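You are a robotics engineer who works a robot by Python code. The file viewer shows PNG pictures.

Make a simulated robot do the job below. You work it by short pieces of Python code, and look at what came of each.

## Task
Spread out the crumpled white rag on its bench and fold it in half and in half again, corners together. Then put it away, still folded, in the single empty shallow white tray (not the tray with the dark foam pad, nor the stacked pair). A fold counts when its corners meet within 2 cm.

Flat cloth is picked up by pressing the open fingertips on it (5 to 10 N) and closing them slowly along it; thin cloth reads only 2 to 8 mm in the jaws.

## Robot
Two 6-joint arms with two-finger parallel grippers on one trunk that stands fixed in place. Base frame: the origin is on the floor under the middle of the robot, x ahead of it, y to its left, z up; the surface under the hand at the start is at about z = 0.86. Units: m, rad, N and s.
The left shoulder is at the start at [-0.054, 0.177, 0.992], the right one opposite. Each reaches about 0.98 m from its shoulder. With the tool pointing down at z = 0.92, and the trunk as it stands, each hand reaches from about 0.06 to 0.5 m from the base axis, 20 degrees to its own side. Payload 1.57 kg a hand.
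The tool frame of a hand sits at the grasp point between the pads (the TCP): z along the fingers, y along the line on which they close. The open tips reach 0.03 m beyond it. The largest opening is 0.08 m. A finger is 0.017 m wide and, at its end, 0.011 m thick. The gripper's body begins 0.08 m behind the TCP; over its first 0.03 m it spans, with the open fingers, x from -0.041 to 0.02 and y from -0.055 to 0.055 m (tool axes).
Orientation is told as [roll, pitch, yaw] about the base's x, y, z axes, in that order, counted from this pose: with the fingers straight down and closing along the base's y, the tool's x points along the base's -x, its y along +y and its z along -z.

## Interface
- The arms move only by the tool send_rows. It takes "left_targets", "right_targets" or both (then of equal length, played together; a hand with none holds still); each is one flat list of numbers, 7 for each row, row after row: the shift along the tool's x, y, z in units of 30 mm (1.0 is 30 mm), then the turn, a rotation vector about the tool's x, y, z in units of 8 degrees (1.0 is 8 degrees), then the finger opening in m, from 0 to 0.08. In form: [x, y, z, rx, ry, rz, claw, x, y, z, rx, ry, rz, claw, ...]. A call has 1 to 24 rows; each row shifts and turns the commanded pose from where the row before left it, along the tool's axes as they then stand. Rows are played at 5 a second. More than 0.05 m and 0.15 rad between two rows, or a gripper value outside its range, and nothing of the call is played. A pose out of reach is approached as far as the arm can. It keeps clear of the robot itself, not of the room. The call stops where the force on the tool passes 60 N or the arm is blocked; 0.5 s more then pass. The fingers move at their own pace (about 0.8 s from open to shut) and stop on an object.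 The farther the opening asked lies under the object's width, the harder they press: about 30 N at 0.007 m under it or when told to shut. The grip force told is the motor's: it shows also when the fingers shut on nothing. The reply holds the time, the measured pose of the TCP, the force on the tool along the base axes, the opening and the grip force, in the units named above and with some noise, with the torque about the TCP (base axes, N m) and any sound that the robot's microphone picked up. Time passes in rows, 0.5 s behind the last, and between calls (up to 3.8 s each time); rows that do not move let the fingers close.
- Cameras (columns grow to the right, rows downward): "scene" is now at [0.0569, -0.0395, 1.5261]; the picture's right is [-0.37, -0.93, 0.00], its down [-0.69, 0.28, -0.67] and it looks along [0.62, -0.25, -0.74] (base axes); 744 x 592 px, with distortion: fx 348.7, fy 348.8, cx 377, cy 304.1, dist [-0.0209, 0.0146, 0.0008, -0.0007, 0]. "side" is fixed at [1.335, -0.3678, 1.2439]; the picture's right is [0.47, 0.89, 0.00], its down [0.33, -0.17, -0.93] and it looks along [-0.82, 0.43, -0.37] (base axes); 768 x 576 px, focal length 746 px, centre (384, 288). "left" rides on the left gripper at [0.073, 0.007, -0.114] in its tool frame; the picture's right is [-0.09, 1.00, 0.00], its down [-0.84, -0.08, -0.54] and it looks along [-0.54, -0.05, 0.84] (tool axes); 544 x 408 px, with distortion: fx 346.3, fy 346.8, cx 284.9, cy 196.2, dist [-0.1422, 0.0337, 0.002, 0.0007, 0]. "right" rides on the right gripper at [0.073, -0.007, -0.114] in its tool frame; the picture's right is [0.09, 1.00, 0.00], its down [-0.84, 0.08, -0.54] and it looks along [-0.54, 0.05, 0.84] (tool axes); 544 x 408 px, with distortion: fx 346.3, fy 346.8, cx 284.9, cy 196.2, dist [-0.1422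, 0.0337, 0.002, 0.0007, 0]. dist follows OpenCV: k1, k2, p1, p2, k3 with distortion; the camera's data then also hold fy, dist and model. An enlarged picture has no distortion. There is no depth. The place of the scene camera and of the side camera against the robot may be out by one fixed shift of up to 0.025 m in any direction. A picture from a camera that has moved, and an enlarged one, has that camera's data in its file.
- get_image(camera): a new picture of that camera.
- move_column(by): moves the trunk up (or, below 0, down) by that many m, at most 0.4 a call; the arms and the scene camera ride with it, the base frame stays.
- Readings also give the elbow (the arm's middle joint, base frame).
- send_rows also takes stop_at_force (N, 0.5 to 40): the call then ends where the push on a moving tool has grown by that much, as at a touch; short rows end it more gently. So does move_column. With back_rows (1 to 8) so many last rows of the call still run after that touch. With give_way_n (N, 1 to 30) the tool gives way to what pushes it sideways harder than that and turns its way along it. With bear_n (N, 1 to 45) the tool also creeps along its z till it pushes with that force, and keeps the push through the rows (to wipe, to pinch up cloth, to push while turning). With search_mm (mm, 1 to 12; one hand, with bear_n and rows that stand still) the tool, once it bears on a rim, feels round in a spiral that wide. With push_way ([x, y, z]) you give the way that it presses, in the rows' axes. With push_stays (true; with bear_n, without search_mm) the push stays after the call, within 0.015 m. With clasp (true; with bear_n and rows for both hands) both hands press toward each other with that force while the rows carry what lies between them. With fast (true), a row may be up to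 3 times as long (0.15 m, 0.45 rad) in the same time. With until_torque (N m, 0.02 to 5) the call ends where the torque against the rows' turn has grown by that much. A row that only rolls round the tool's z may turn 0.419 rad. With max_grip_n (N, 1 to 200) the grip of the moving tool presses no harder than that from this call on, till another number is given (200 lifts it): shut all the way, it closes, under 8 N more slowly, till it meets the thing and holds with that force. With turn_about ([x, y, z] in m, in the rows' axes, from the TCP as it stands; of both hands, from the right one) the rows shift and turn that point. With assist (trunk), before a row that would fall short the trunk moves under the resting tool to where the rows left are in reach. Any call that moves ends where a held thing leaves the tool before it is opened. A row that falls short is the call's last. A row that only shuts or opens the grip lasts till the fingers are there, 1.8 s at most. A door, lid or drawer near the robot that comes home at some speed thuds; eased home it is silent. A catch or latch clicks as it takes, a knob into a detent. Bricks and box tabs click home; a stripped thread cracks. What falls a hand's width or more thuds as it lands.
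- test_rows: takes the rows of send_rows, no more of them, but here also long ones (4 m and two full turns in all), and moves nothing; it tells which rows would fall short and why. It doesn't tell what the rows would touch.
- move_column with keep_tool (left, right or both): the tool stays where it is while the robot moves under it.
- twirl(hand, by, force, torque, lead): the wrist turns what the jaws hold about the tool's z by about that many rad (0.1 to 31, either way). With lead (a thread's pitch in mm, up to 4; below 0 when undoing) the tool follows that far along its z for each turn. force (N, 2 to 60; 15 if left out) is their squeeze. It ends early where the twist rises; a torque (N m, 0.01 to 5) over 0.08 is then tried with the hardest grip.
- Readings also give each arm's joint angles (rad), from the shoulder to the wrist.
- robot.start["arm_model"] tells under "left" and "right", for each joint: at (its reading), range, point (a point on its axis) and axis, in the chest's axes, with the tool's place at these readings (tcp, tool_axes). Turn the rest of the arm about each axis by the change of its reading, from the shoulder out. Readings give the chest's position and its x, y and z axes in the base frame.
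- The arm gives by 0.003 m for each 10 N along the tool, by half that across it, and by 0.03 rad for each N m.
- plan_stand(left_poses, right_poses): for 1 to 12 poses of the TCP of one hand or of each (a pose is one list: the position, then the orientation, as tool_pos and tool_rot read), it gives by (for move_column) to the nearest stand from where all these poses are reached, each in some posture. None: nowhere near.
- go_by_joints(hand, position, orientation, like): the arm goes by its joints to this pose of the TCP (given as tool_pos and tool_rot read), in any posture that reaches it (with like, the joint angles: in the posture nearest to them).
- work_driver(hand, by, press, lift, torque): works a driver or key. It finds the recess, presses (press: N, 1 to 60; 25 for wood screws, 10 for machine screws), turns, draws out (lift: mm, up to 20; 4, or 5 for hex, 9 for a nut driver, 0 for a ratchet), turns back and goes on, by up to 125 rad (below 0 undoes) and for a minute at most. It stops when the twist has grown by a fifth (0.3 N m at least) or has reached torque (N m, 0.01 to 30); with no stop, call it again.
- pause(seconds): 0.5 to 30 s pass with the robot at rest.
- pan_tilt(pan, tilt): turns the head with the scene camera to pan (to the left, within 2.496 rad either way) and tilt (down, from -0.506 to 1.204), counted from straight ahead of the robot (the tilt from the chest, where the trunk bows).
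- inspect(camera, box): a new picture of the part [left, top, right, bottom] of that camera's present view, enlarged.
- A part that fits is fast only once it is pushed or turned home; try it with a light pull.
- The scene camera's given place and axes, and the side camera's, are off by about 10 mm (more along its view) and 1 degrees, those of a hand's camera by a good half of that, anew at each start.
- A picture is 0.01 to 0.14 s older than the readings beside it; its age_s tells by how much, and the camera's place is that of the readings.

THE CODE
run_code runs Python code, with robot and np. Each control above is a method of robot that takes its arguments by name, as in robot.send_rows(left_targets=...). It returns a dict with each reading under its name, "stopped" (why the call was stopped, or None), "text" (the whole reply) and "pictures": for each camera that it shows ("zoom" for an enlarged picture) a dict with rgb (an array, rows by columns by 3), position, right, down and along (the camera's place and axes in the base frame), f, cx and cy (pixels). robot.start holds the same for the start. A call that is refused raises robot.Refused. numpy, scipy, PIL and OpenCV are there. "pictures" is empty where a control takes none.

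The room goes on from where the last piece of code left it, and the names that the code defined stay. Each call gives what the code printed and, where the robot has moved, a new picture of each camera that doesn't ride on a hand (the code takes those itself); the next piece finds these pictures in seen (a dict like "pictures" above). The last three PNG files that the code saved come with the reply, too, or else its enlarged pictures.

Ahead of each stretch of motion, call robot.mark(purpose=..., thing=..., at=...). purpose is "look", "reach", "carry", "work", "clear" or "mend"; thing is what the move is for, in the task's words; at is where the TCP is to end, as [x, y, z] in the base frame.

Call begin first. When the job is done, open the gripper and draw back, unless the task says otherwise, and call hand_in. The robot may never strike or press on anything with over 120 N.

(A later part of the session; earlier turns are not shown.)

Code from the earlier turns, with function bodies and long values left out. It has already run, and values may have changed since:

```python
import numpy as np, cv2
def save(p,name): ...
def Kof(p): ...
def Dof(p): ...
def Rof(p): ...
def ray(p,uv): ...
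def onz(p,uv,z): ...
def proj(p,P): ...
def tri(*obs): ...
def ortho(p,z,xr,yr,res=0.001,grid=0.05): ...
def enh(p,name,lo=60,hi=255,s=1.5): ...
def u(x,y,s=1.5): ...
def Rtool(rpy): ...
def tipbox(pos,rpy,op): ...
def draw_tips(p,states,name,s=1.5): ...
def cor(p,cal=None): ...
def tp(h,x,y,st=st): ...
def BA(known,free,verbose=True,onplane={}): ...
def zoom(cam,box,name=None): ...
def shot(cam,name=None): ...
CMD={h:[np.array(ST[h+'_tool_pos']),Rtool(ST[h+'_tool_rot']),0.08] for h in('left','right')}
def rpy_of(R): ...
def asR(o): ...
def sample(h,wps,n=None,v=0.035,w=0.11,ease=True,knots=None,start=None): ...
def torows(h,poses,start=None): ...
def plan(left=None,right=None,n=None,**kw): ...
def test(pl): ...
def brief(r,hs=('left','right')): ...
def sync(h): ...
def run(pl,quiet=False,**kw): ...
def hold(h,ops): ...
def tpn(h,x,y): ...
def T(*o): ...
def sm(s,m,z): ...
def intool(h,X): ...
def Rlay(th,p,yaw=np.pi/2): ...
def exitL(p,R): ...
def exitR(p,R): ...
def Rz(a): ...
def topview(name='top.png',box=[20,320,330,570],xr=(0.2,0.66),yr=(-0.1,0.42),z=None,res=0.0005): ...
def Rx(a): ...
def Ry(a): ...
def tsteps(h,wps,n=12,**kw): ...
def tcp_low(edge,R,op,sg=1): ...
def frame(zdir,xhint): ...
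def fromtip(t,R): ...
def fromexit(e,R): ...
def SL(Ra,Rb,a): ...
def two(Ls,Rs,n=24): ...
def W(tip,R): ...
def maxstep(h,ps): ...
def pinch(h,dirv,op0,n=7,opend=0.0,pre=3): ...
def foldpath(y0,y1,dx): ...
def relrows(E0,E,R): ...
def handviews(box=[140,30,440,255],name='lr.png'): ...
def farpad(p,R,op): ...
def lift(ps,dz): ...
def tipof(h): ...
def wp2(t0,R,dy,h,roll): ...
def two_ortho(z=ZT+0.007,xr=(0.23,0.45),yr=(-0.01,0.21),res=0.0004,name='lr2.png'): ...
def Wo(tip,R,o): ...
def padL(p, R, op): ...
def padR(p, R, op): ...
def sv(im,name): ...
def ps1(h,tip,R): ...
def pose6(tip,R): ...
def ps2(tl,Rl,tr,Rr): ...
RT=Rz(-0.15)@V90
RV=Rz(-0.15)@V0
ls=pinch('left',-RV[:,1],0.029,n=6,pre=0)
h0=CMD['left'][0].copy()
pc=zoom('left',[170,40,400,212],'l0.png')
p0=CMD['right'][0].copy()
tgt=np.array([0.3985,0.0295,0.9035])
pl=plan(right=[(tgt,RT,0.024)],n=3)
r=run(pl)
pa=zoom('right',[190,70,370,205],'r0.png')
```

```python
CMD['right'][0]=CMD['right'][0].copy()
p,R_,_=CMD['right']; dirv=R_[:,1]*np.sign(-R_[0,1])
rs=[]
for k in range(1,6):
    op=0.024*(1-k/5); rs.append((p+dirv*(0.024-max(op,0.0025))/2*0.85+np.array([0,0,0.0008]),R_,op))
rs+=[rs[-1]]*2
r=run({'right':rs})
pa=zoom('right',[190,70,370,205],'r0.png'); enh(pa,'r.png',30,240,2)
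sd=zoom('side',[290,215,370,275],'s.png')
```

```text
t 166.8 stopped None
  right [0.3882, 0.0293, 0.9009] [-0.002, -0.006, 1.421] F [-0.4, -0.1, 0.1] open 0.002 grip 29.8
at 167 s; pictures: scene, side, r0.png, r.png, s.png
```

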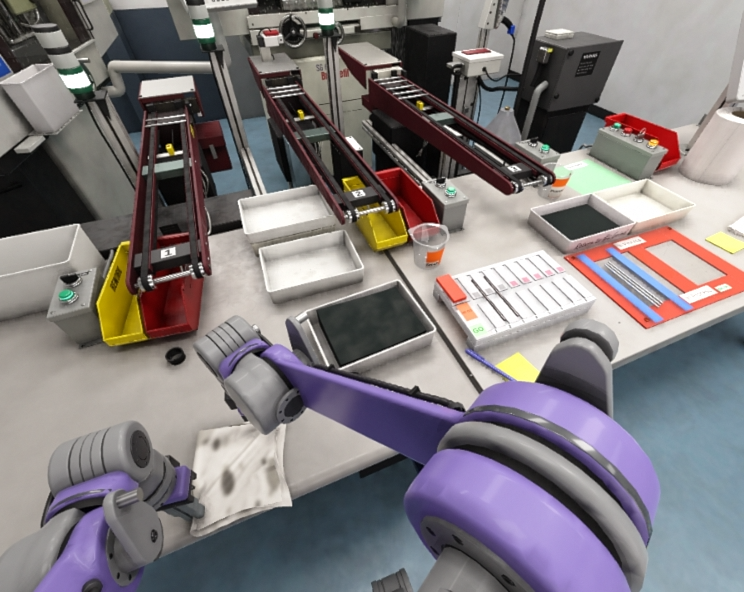

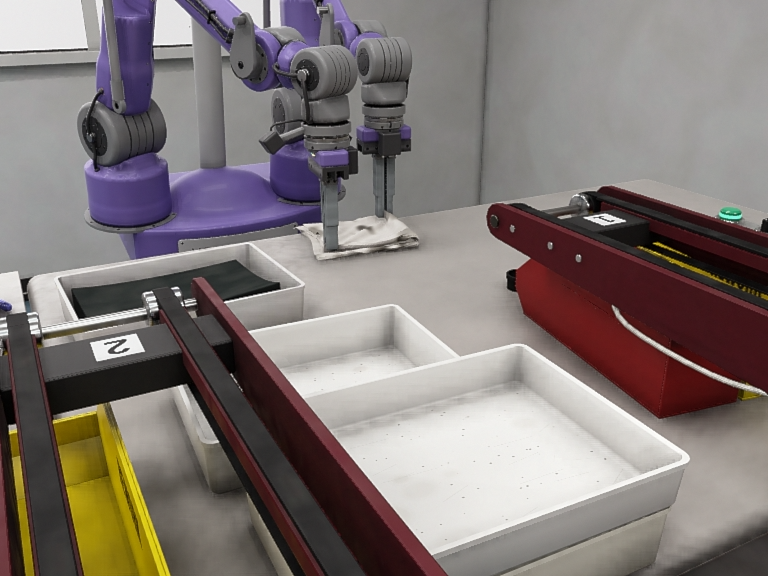

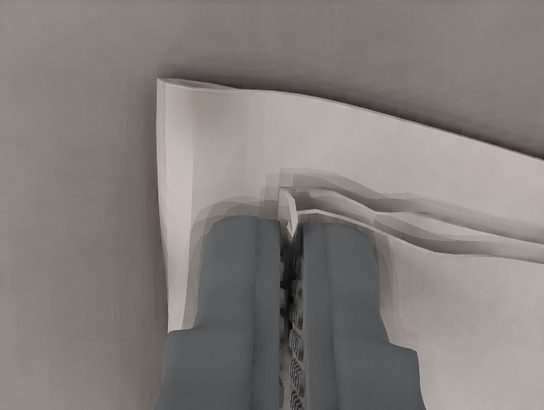

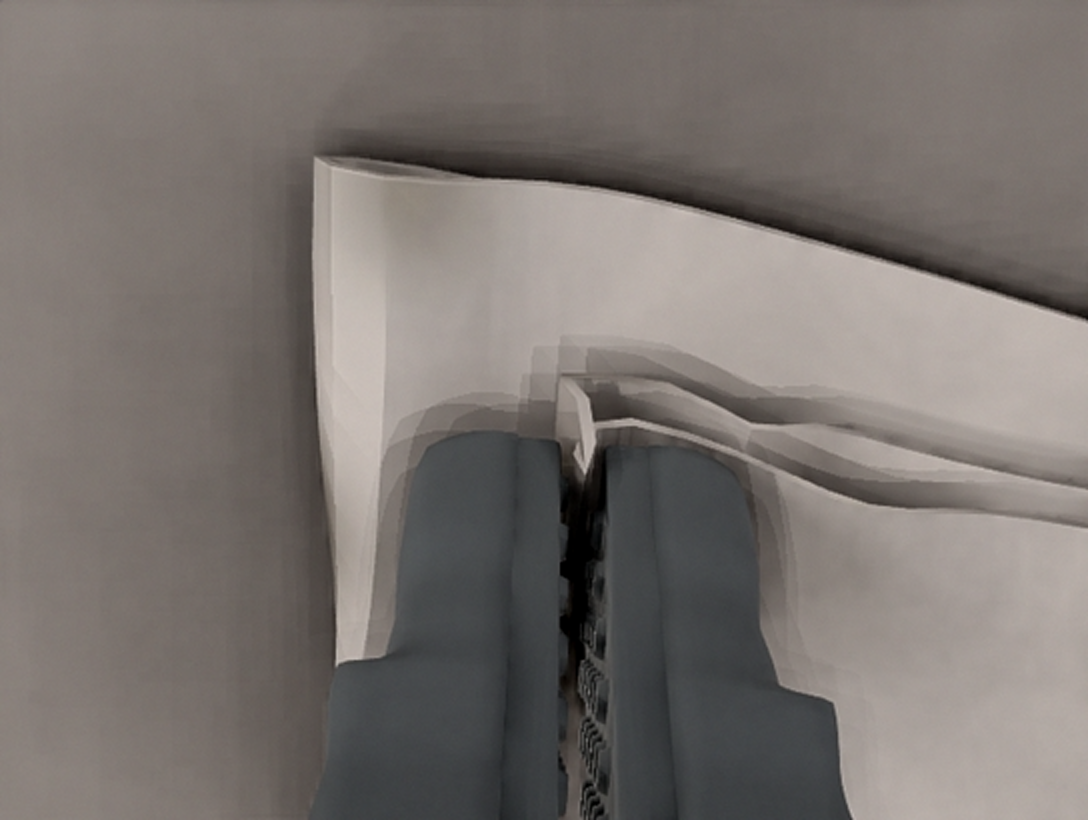

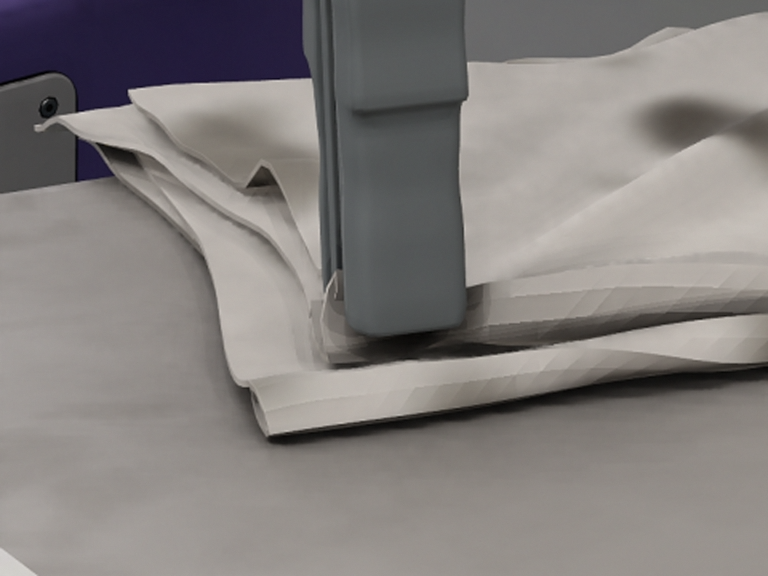

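```python
g1=CMD['right'][0].copy()
pl=plan(right=[(g1+np.array([0.005,0.0,0.008]),RT,0.0),(g1+np.array([0.020,0.001,0.014]),RT,0.0)],n=5)
pl['right']+= [pl['right'][-1]]*2
r=run(pl); print(r.get('right_mean force'),r.get('left_mean force'),r['left_tool_pos'])
pa=zoom('right',[150,40,410,235],'r0.png'); enh(pa,'r.png',30,240,2)
sd=zoom('side',[280,195,430,290],'s.png')
sb=topview('top.png',box=[160,390,330,550],xr=(0.22,0.46),yr=(-0.03,0.21),res=0.0003)
```

```text
t 168.3 stopped None
  right [0.4089, 0.0311, 0.9136] [-0.001, -0.005, 1.421] F [-0.2, 0.6, 0.4] open 0.002 grip 30.1
[-0.33, 1.35, -0.42] [0.81, -0.77, 0.1] [0.2869, 0.1715, 0.902]
at 168 s; pictures: scene, side, r.png, s.png, top.png
```

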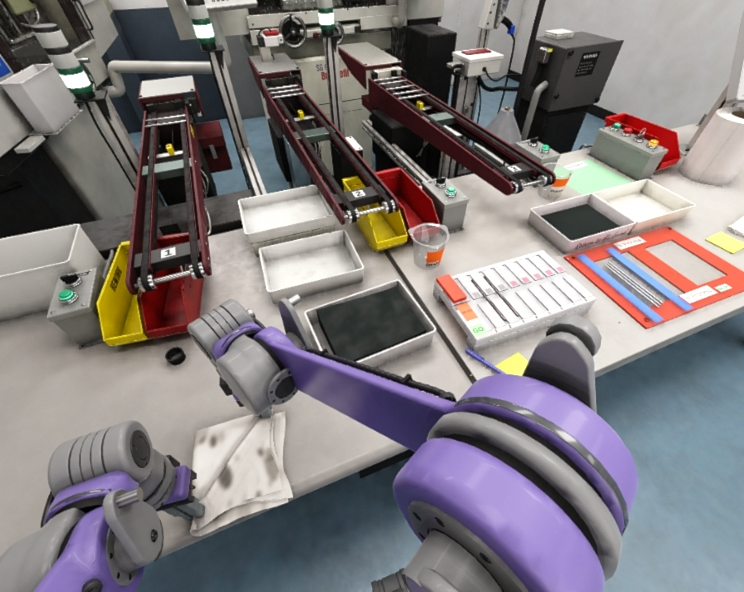

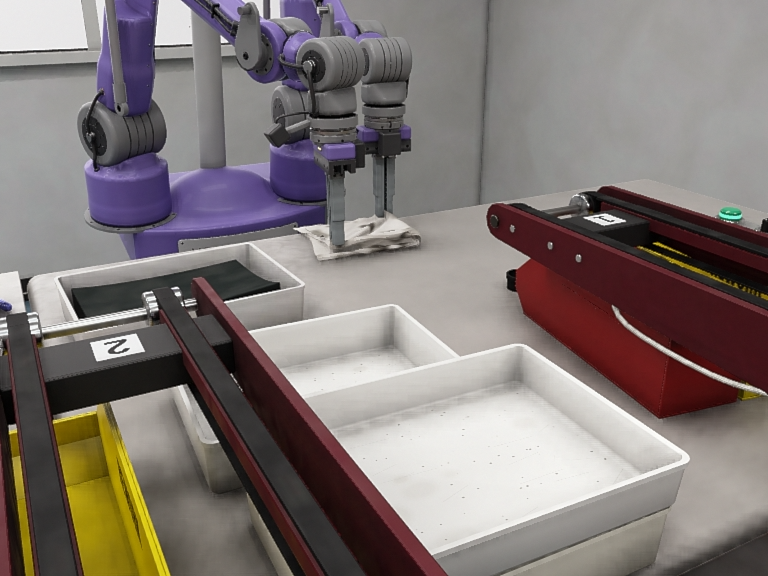

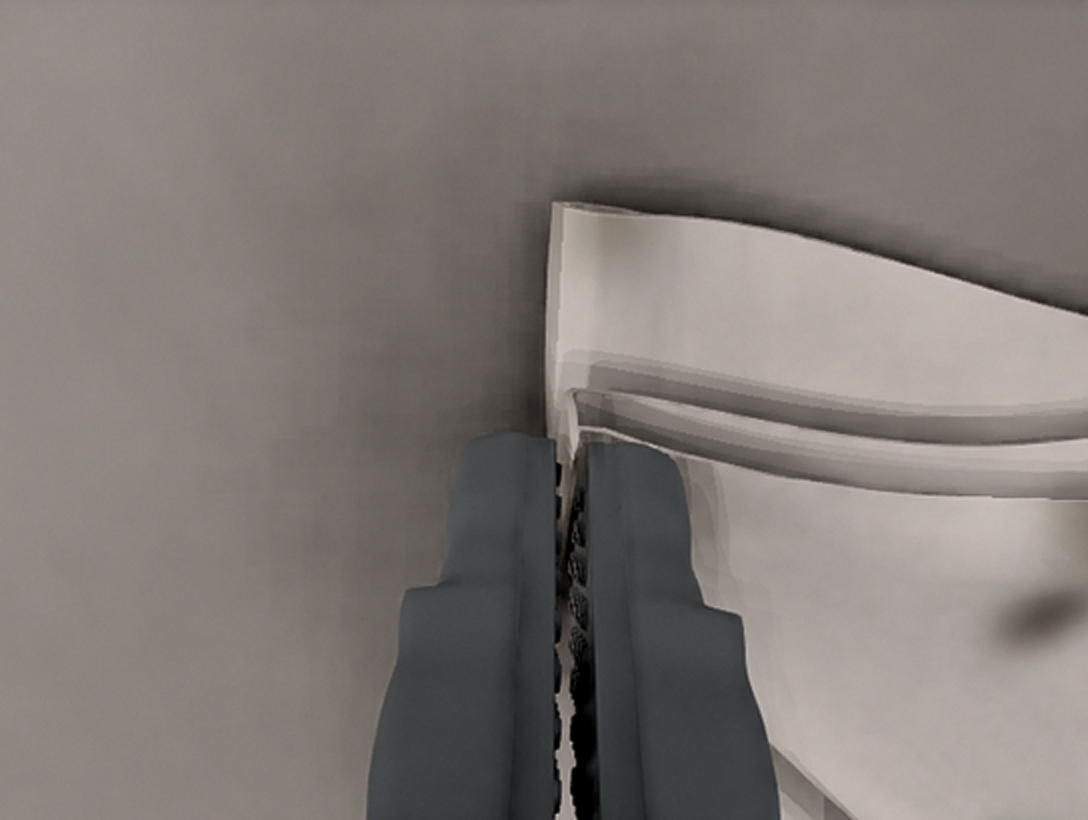

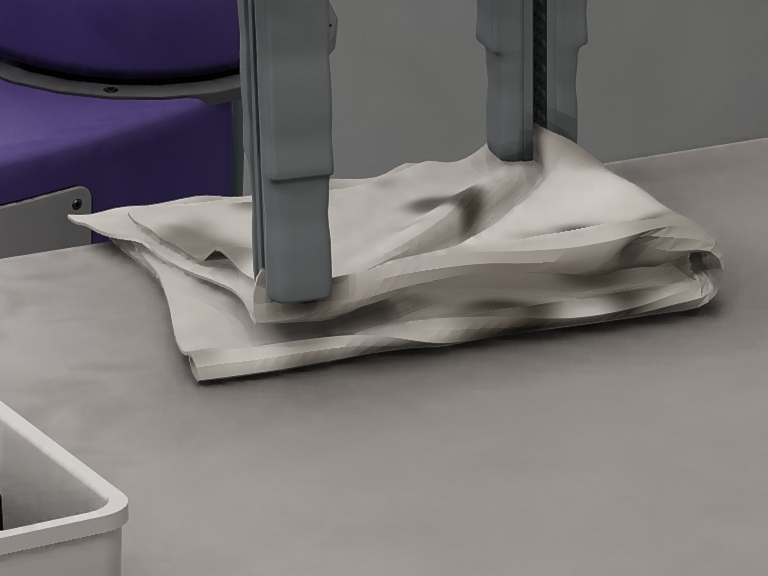

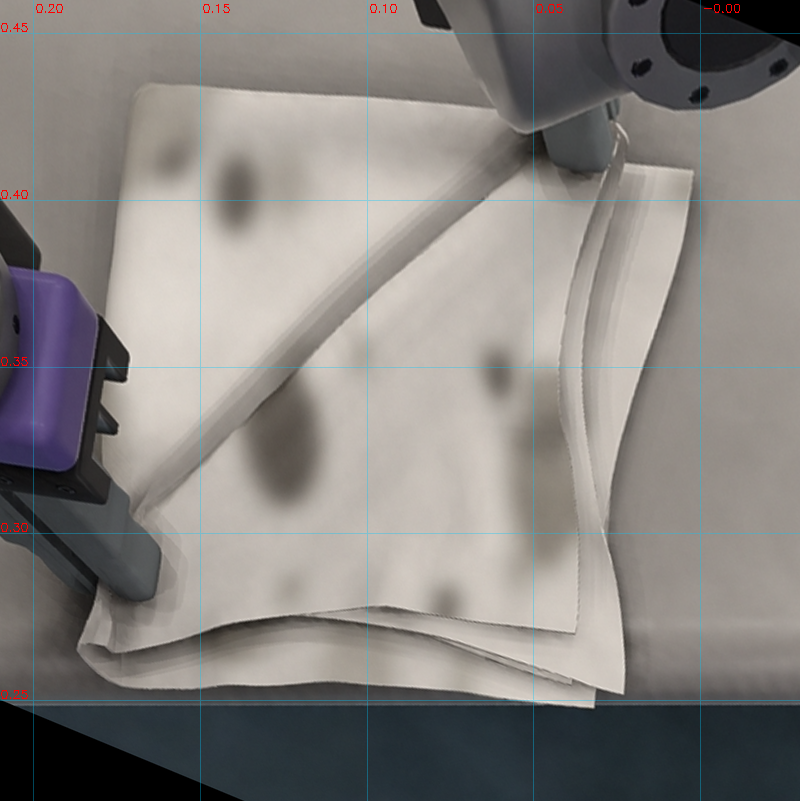

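```python
g2=CMD['right'][0].copy()
dg=np.array([0.62,-0.78,0])
rs=[(g2.copy(),RT,0.0)]*2+[(g2+dg*s,RT,0.0) for s in (0.002,0.004,0.006,0.008)]
rs+=[rs[-1]]*2
r=run({'right':rs},max_grip_n=1.5); print(r.get('right_mean force'),r.get('left_mean force'),r['left_gripper_force'])
pa=zoom('right',[220,90,350,187],'r0.png'); enh(pa,'r.png',30,240,2)
sd=zoom('side',[280,195,430,290],'s.png')
sb=topview('top.png',box=[160,390,330,550],xr=(0.22,0.46),yr=(-0.03,0.21),res=0.0003)
```

```text
t 170.0 stopped None
  right [0.414, 0.0263, 0.9136] [-0.008, 0.004, 1.419] F [-2.2, 1.5, -0.8] open 0.0028 grip 3.2
[-0.65, 1.45, 0.09] [1.01, -1.38, 0.16] 30.2
at 170 s; pictures: scene, side, r.png, s.png, top.png
```

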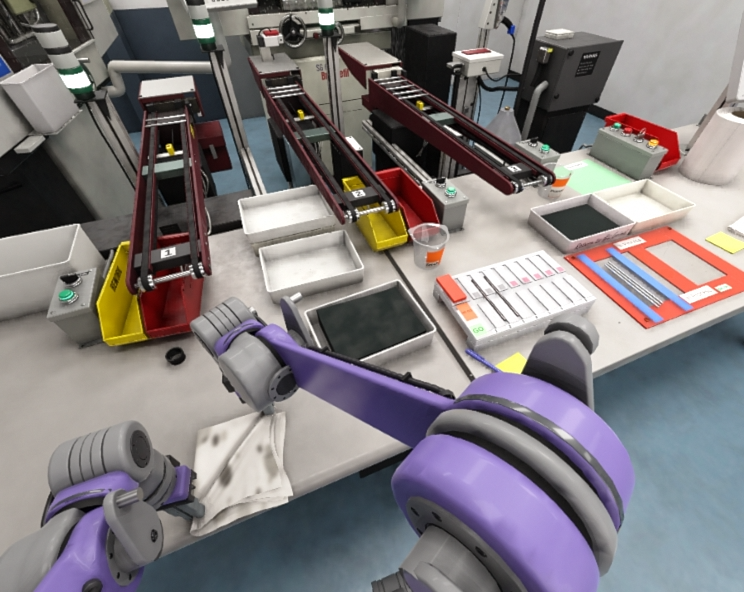

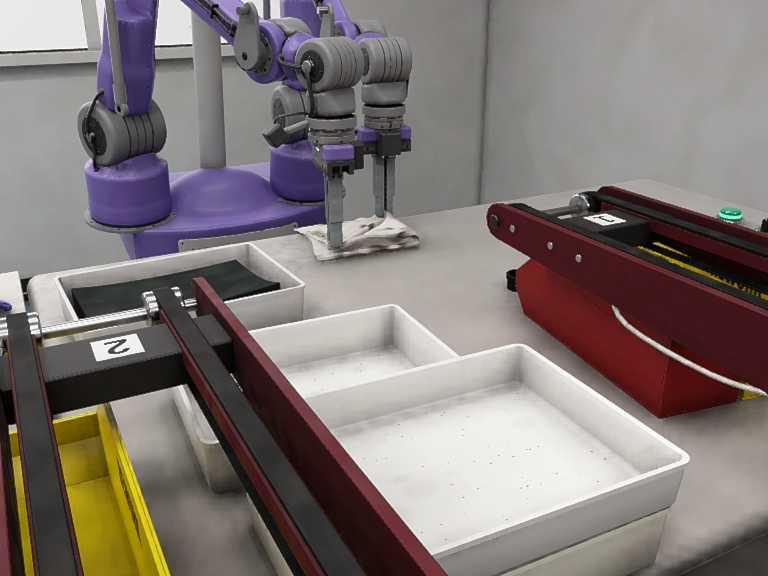

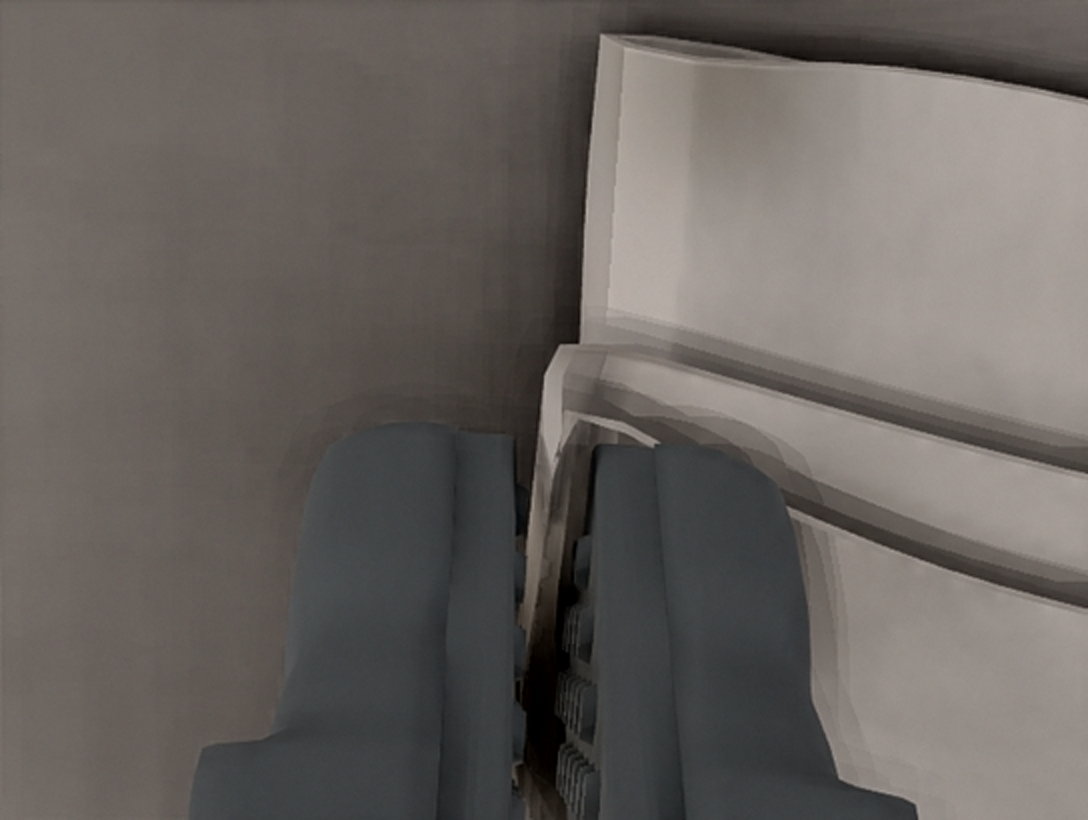

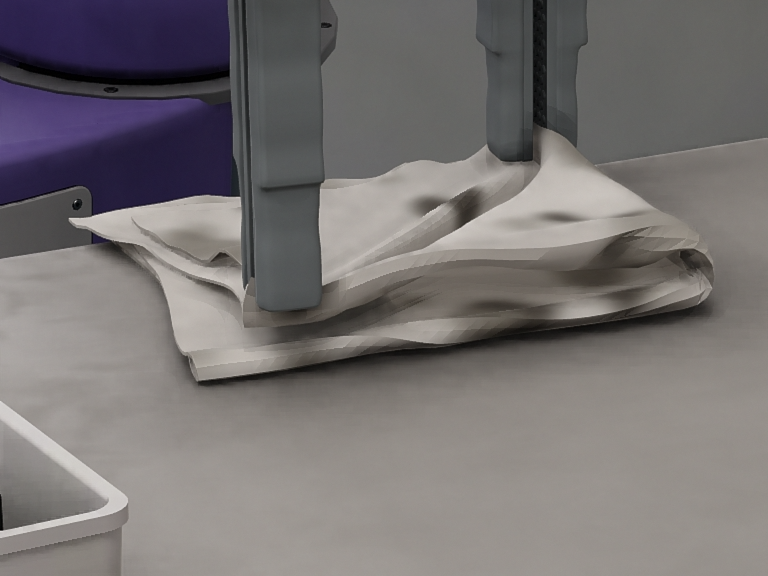

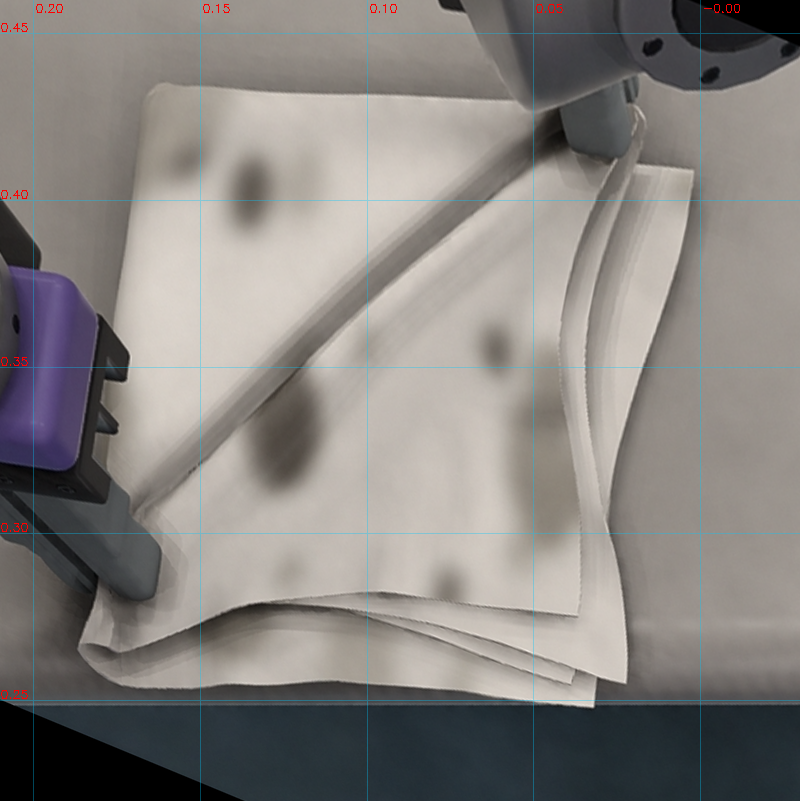

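```python
g3=CMD['right'][0].copy()
rs=[(g3.copy(),RT,0.0)]*2+[(g3+np.array([0,-s,0]),RT,0.0) for s in (0.003,0.007,0.011,0.014,0.016)]
rs+=[rs[-1]]*4
r=run({'right':rs},max_grip_n=200); print(r.get('right_mean force'),r.get('left_mean force'),r['left_gripper_force'])
pa=zoom('right',[150,40,410,235],'r0.png'); enh(pa,'r.png',30,240,2)
sd=zoom('side',[280,195,430,290],'s.png')
sb=topview('top.png',box=[160,390,330,550],xr=(0.22,0.46),yr=(-0.03,0.21),res=0.0003)
```

```text
t 172.3 stopped None
  right [0.4137, 0.0099, 0.9161] [-0.005, -0.002, 1.42] F [-2.7, 4.0, -0.9] open 0.0021 grip 30.3
[-2.33, 3.53, -0.46] [2.96, -3.35, 0.01] 30.0
at 172 s; pictures: scene, side, r.png, s.png, top.png
```

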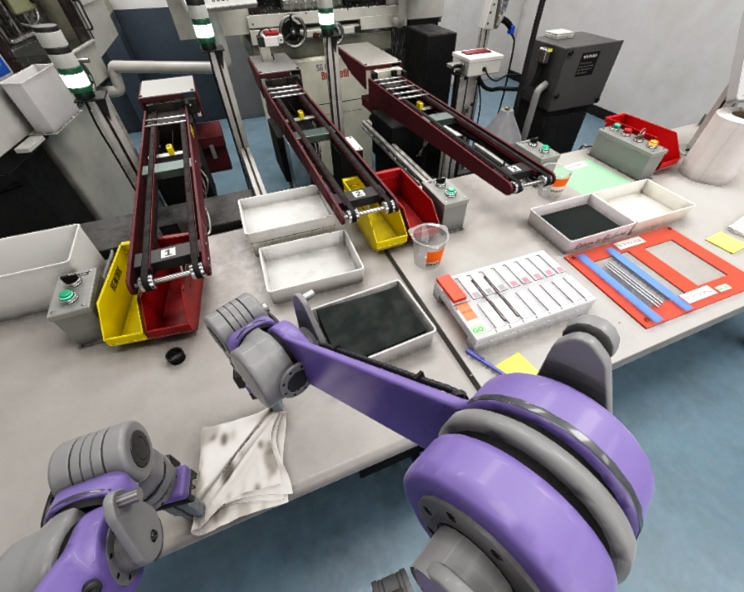

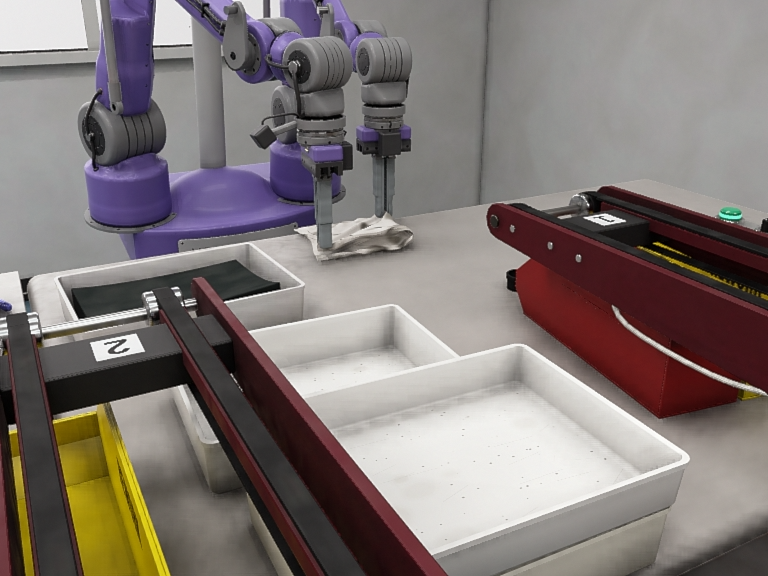

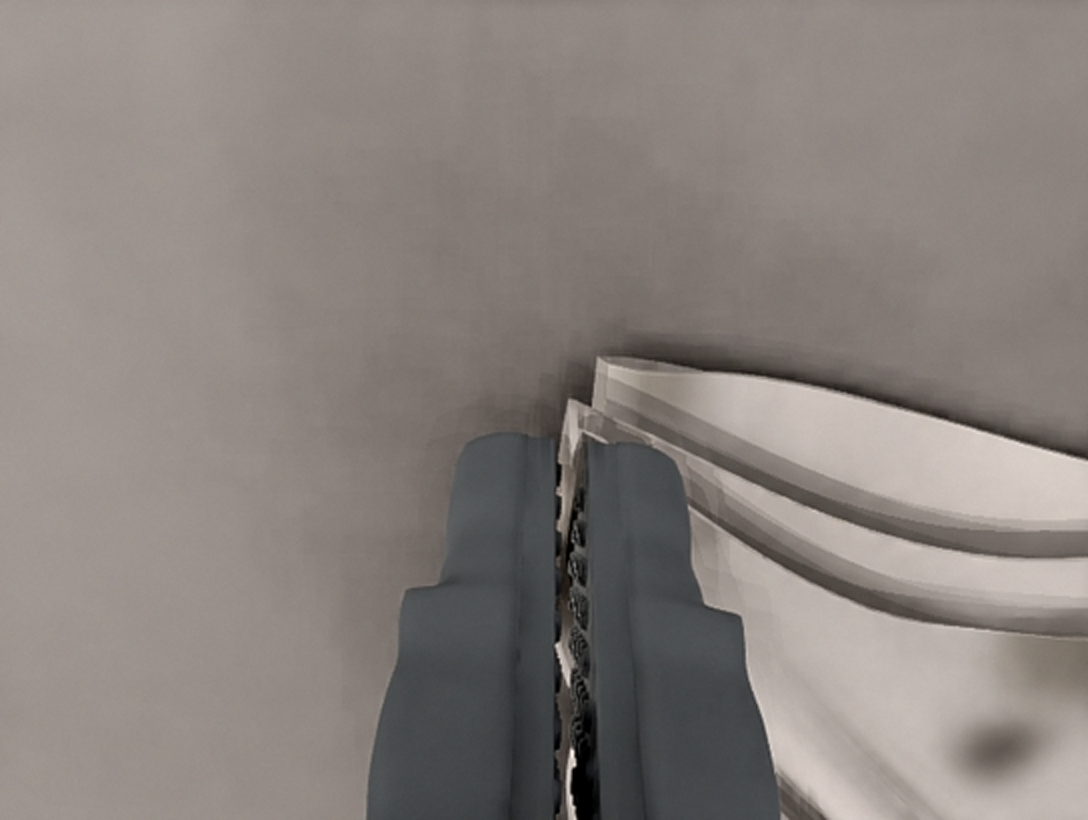

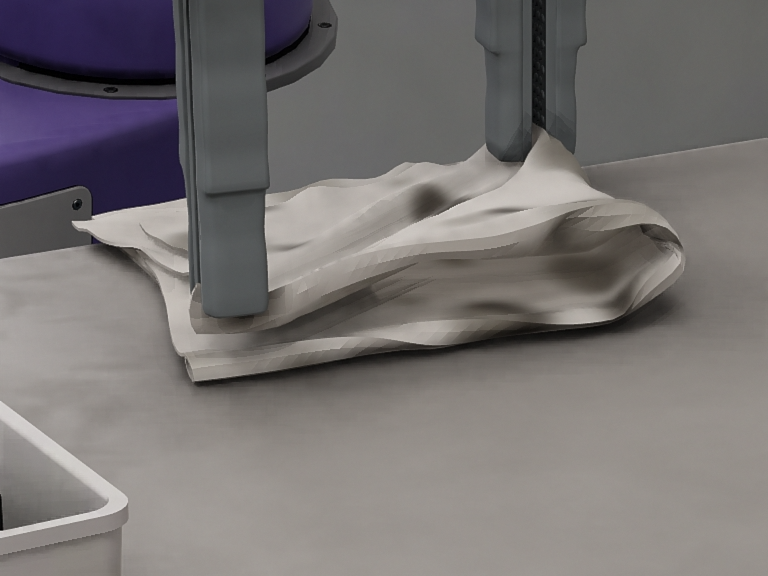

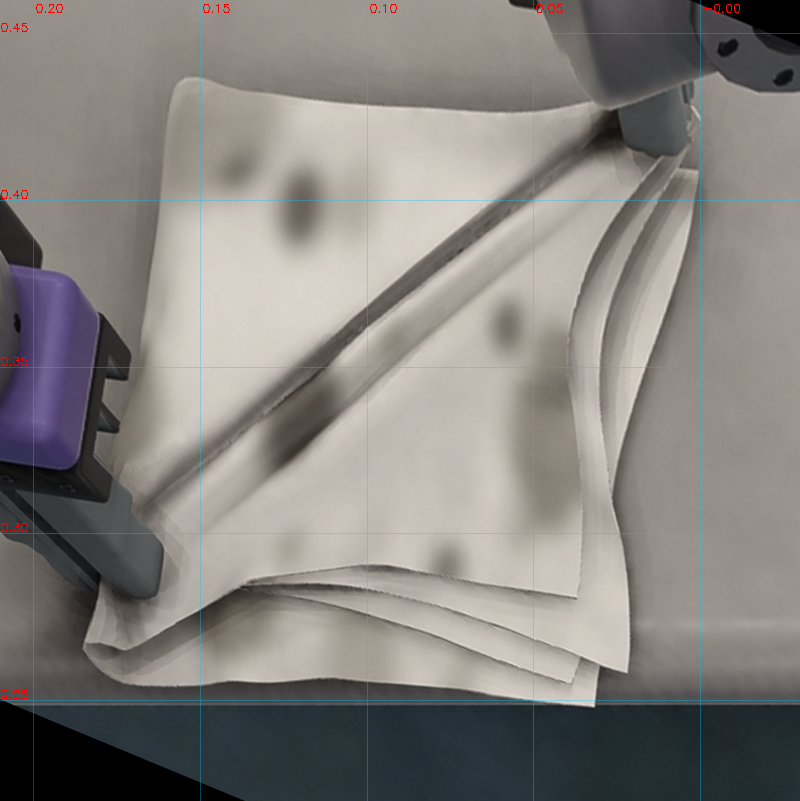

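```python
pl=plan(right=[(g2+np.array([-0.004,-0.003,-0.008]),RT,0.0)],n=4)
pl['right']+= [pl['right'][-1]]*5
r=run(pl); print(r.get('right_mean force'),r.get('left_mean force'),r['left_tool_pos'])
print(np.linalg.norm(np.array(r['right_tool_pos'])-r['left_tool_pos']))
pa=zoom('right',[150,40,410,235],'r0.png'); enh(pa,'r.png',30,240,2)
sd=zoom('side',[280,195,430,290],'s.png')
sb=topview('top.png',box=[160,390,330,550],xr=(0.22,0.46),yr=(-0.03,0.21),res=0.0003)
```

```text
t 174.2 stopped None
  right [0.4049, 0.0302, 0.9058] [-0.007, 0.0, 1.423] F [-0.4, -0.4, -0.2] open 0.0021 grip 30.5
[-0.13, 0.42, 0.07] [-0.01, -0.45, -0.11] [0.2857, 0.1717, 0.9012]
0.1850730936684206
at 174 s; pictures: scene, side, r.png, s.png, top.png
```

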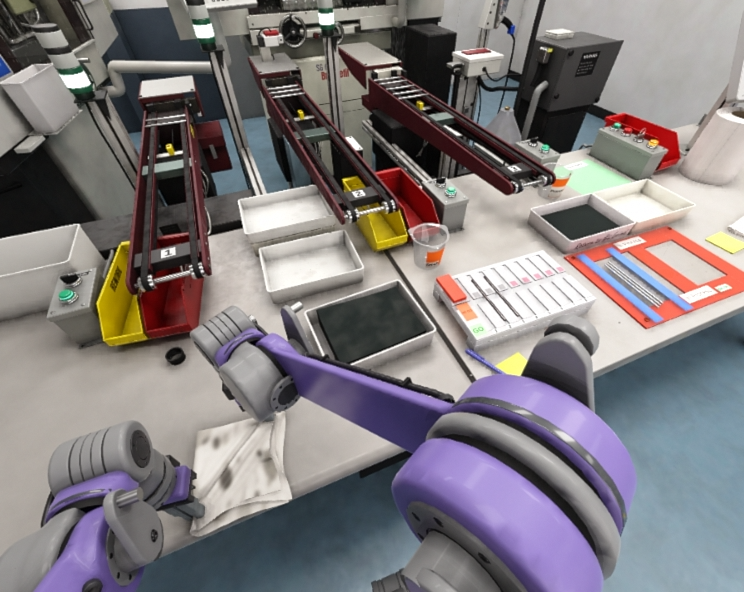

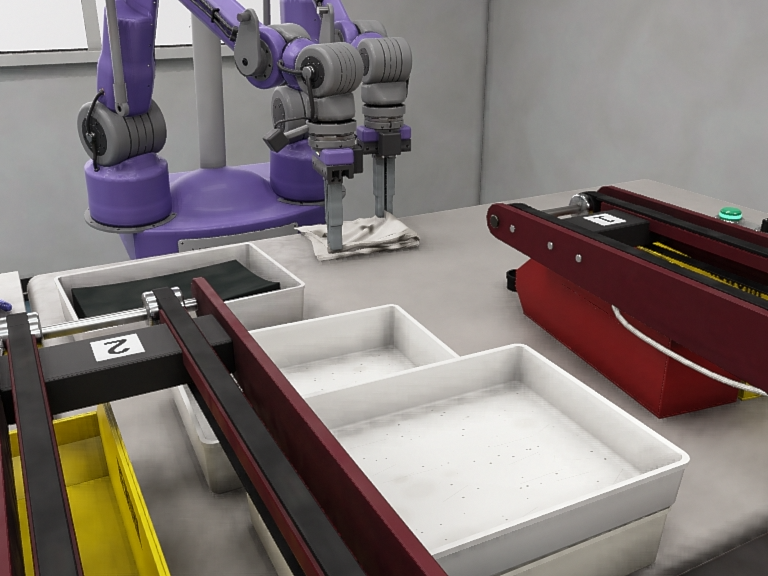

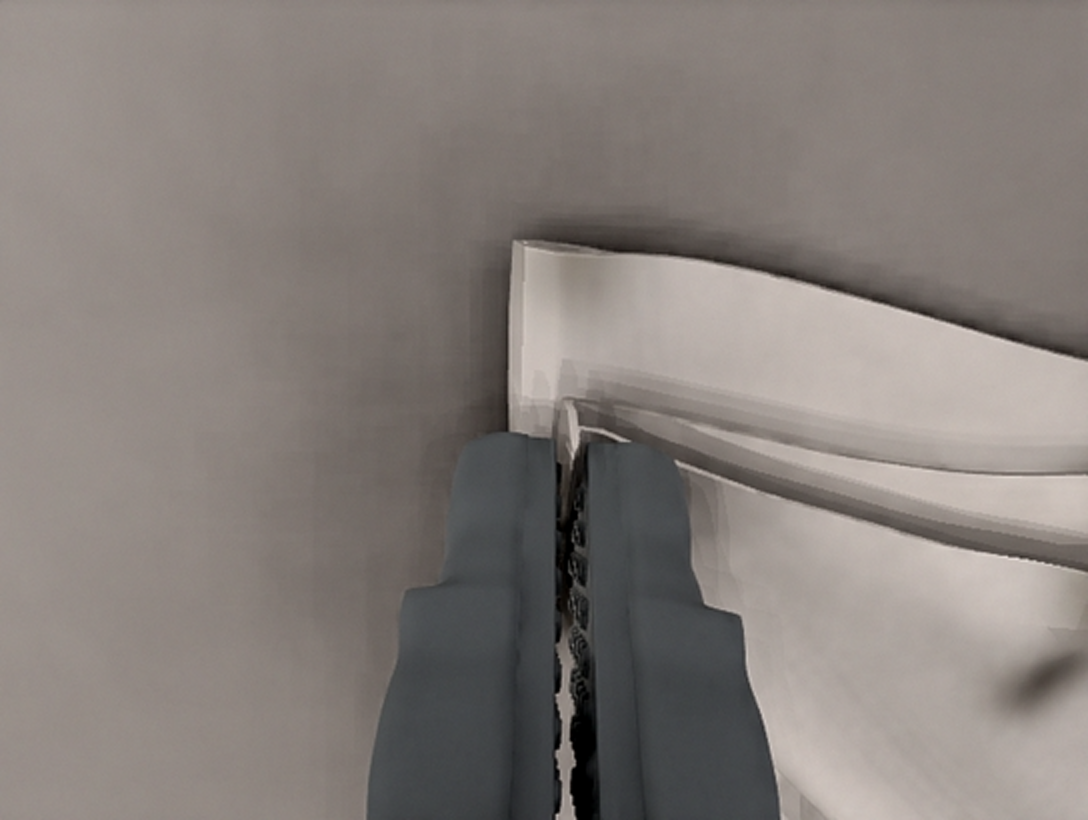

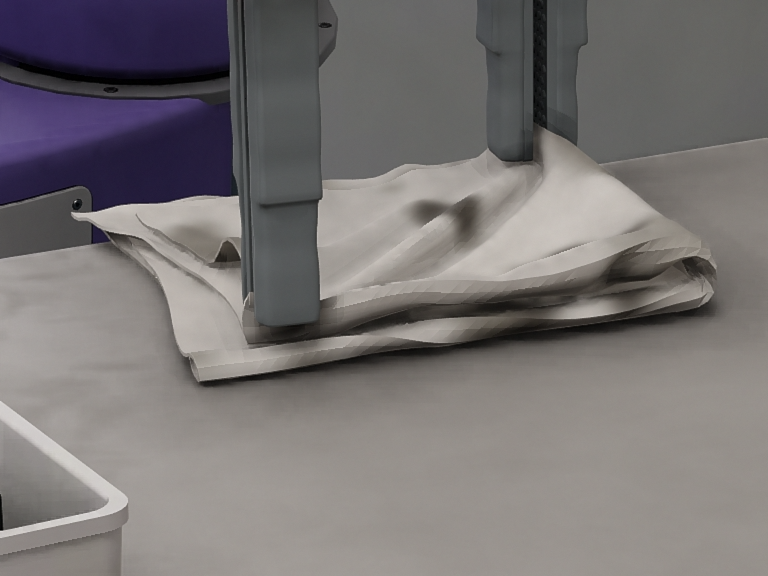

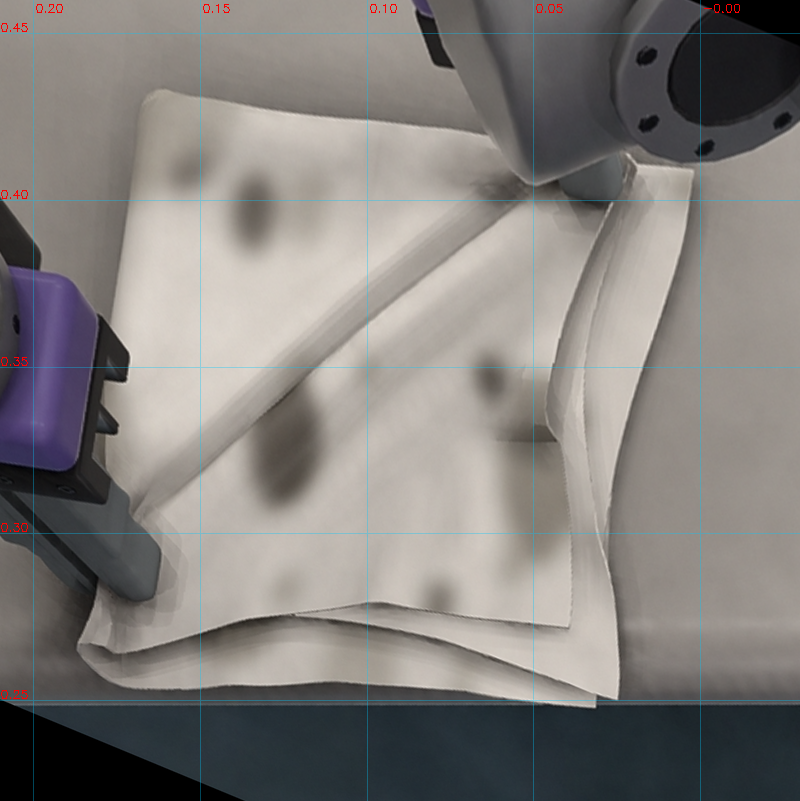

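```python
p,R_,_=CMD['left']
ls=[(p+np.array([0,0.001,-0.001]),R_,0.008),(p+np.array([0,0.003,-0.002]),R_,0.018),(p+np.array([0,0.005,-0.001]),R_,0.028),(p+np.array([0,0.005,0.004]),R_,0.03),(p+np.array([0,0.002,0.014]),R_,0.03),(p+np.array([0,-0.004,0.024]),R_,0.026),(p+np.array([0,-0.008,0.028]),R_,0.022)]
r=run({'left':ls}); brief(r)
pc=shot('left','l.png')
sd=zoom('side',[280,195,430,290],'s.png')
sb=topview('top.png',box=[160,390,330,550],xr=(0.22,0.46),yr=(-0.03,0.21),res=0.0003)
```

```text
t 176.2 stopped None
  left [0.2863, 0.1644, 0.9293] [-0.001, 0.003, -0.155] F [-0.1, 0.3, -0.1] open 0.0222 grip 0.0
t 176.2 stopped None
  left [0.2863, 0.1644, 0.9293] [-0.001, 0.003, -0.155] F [-0.1, 0.3, -0.1] open 0.0222 grip 0.0
  right [0.4049, 0.0301, 0.9058] [-0.007, 0.0, 1.423] F [0.0, -0.2, 0.4] open 0.0021 grip 29.9
at 176 s; pictures: scene, side, l.png, s.png, top.png
```

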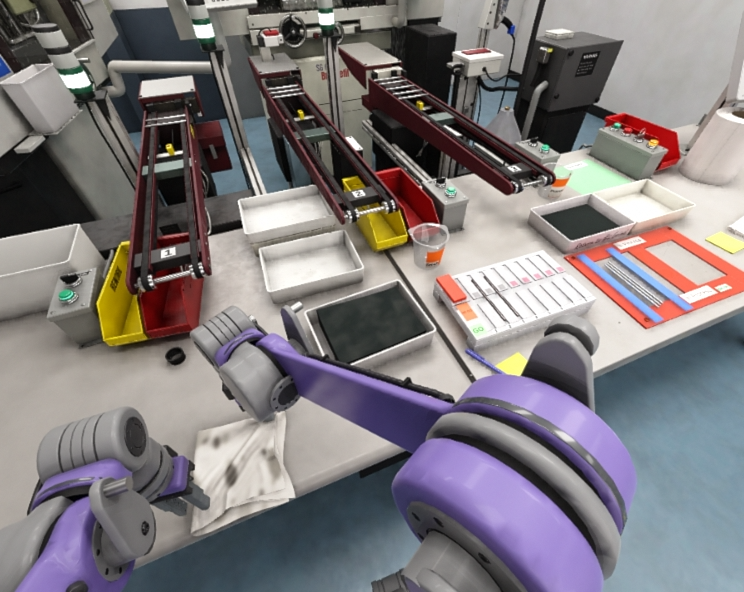

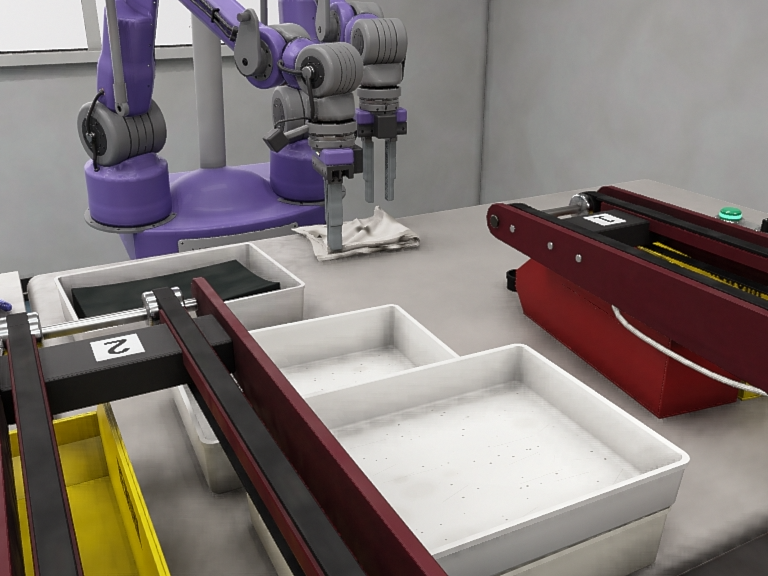

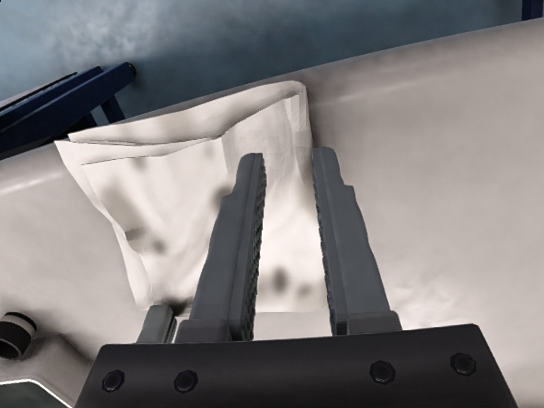

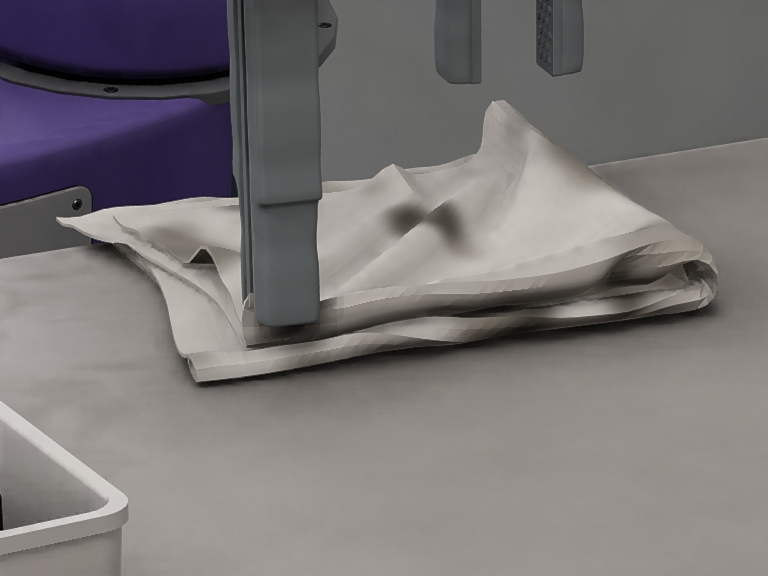

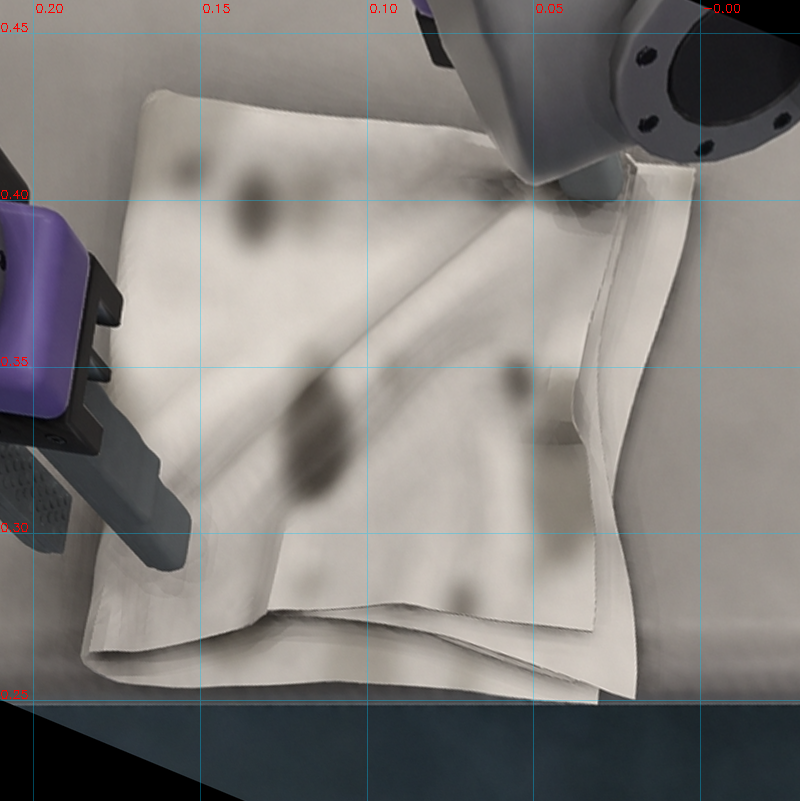

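```python
pc=zoom('left',[150,60,330,195],'l0.png'); enh(pc,'l.png',60,255,2)
scz=zoom('scene',[180,470,300,566],'sc.png')
sdz=zoom('side',[330,200,400,252],'s.png')
```

```text
at 176 s; pictures: l.png, sc.png, s.png
```

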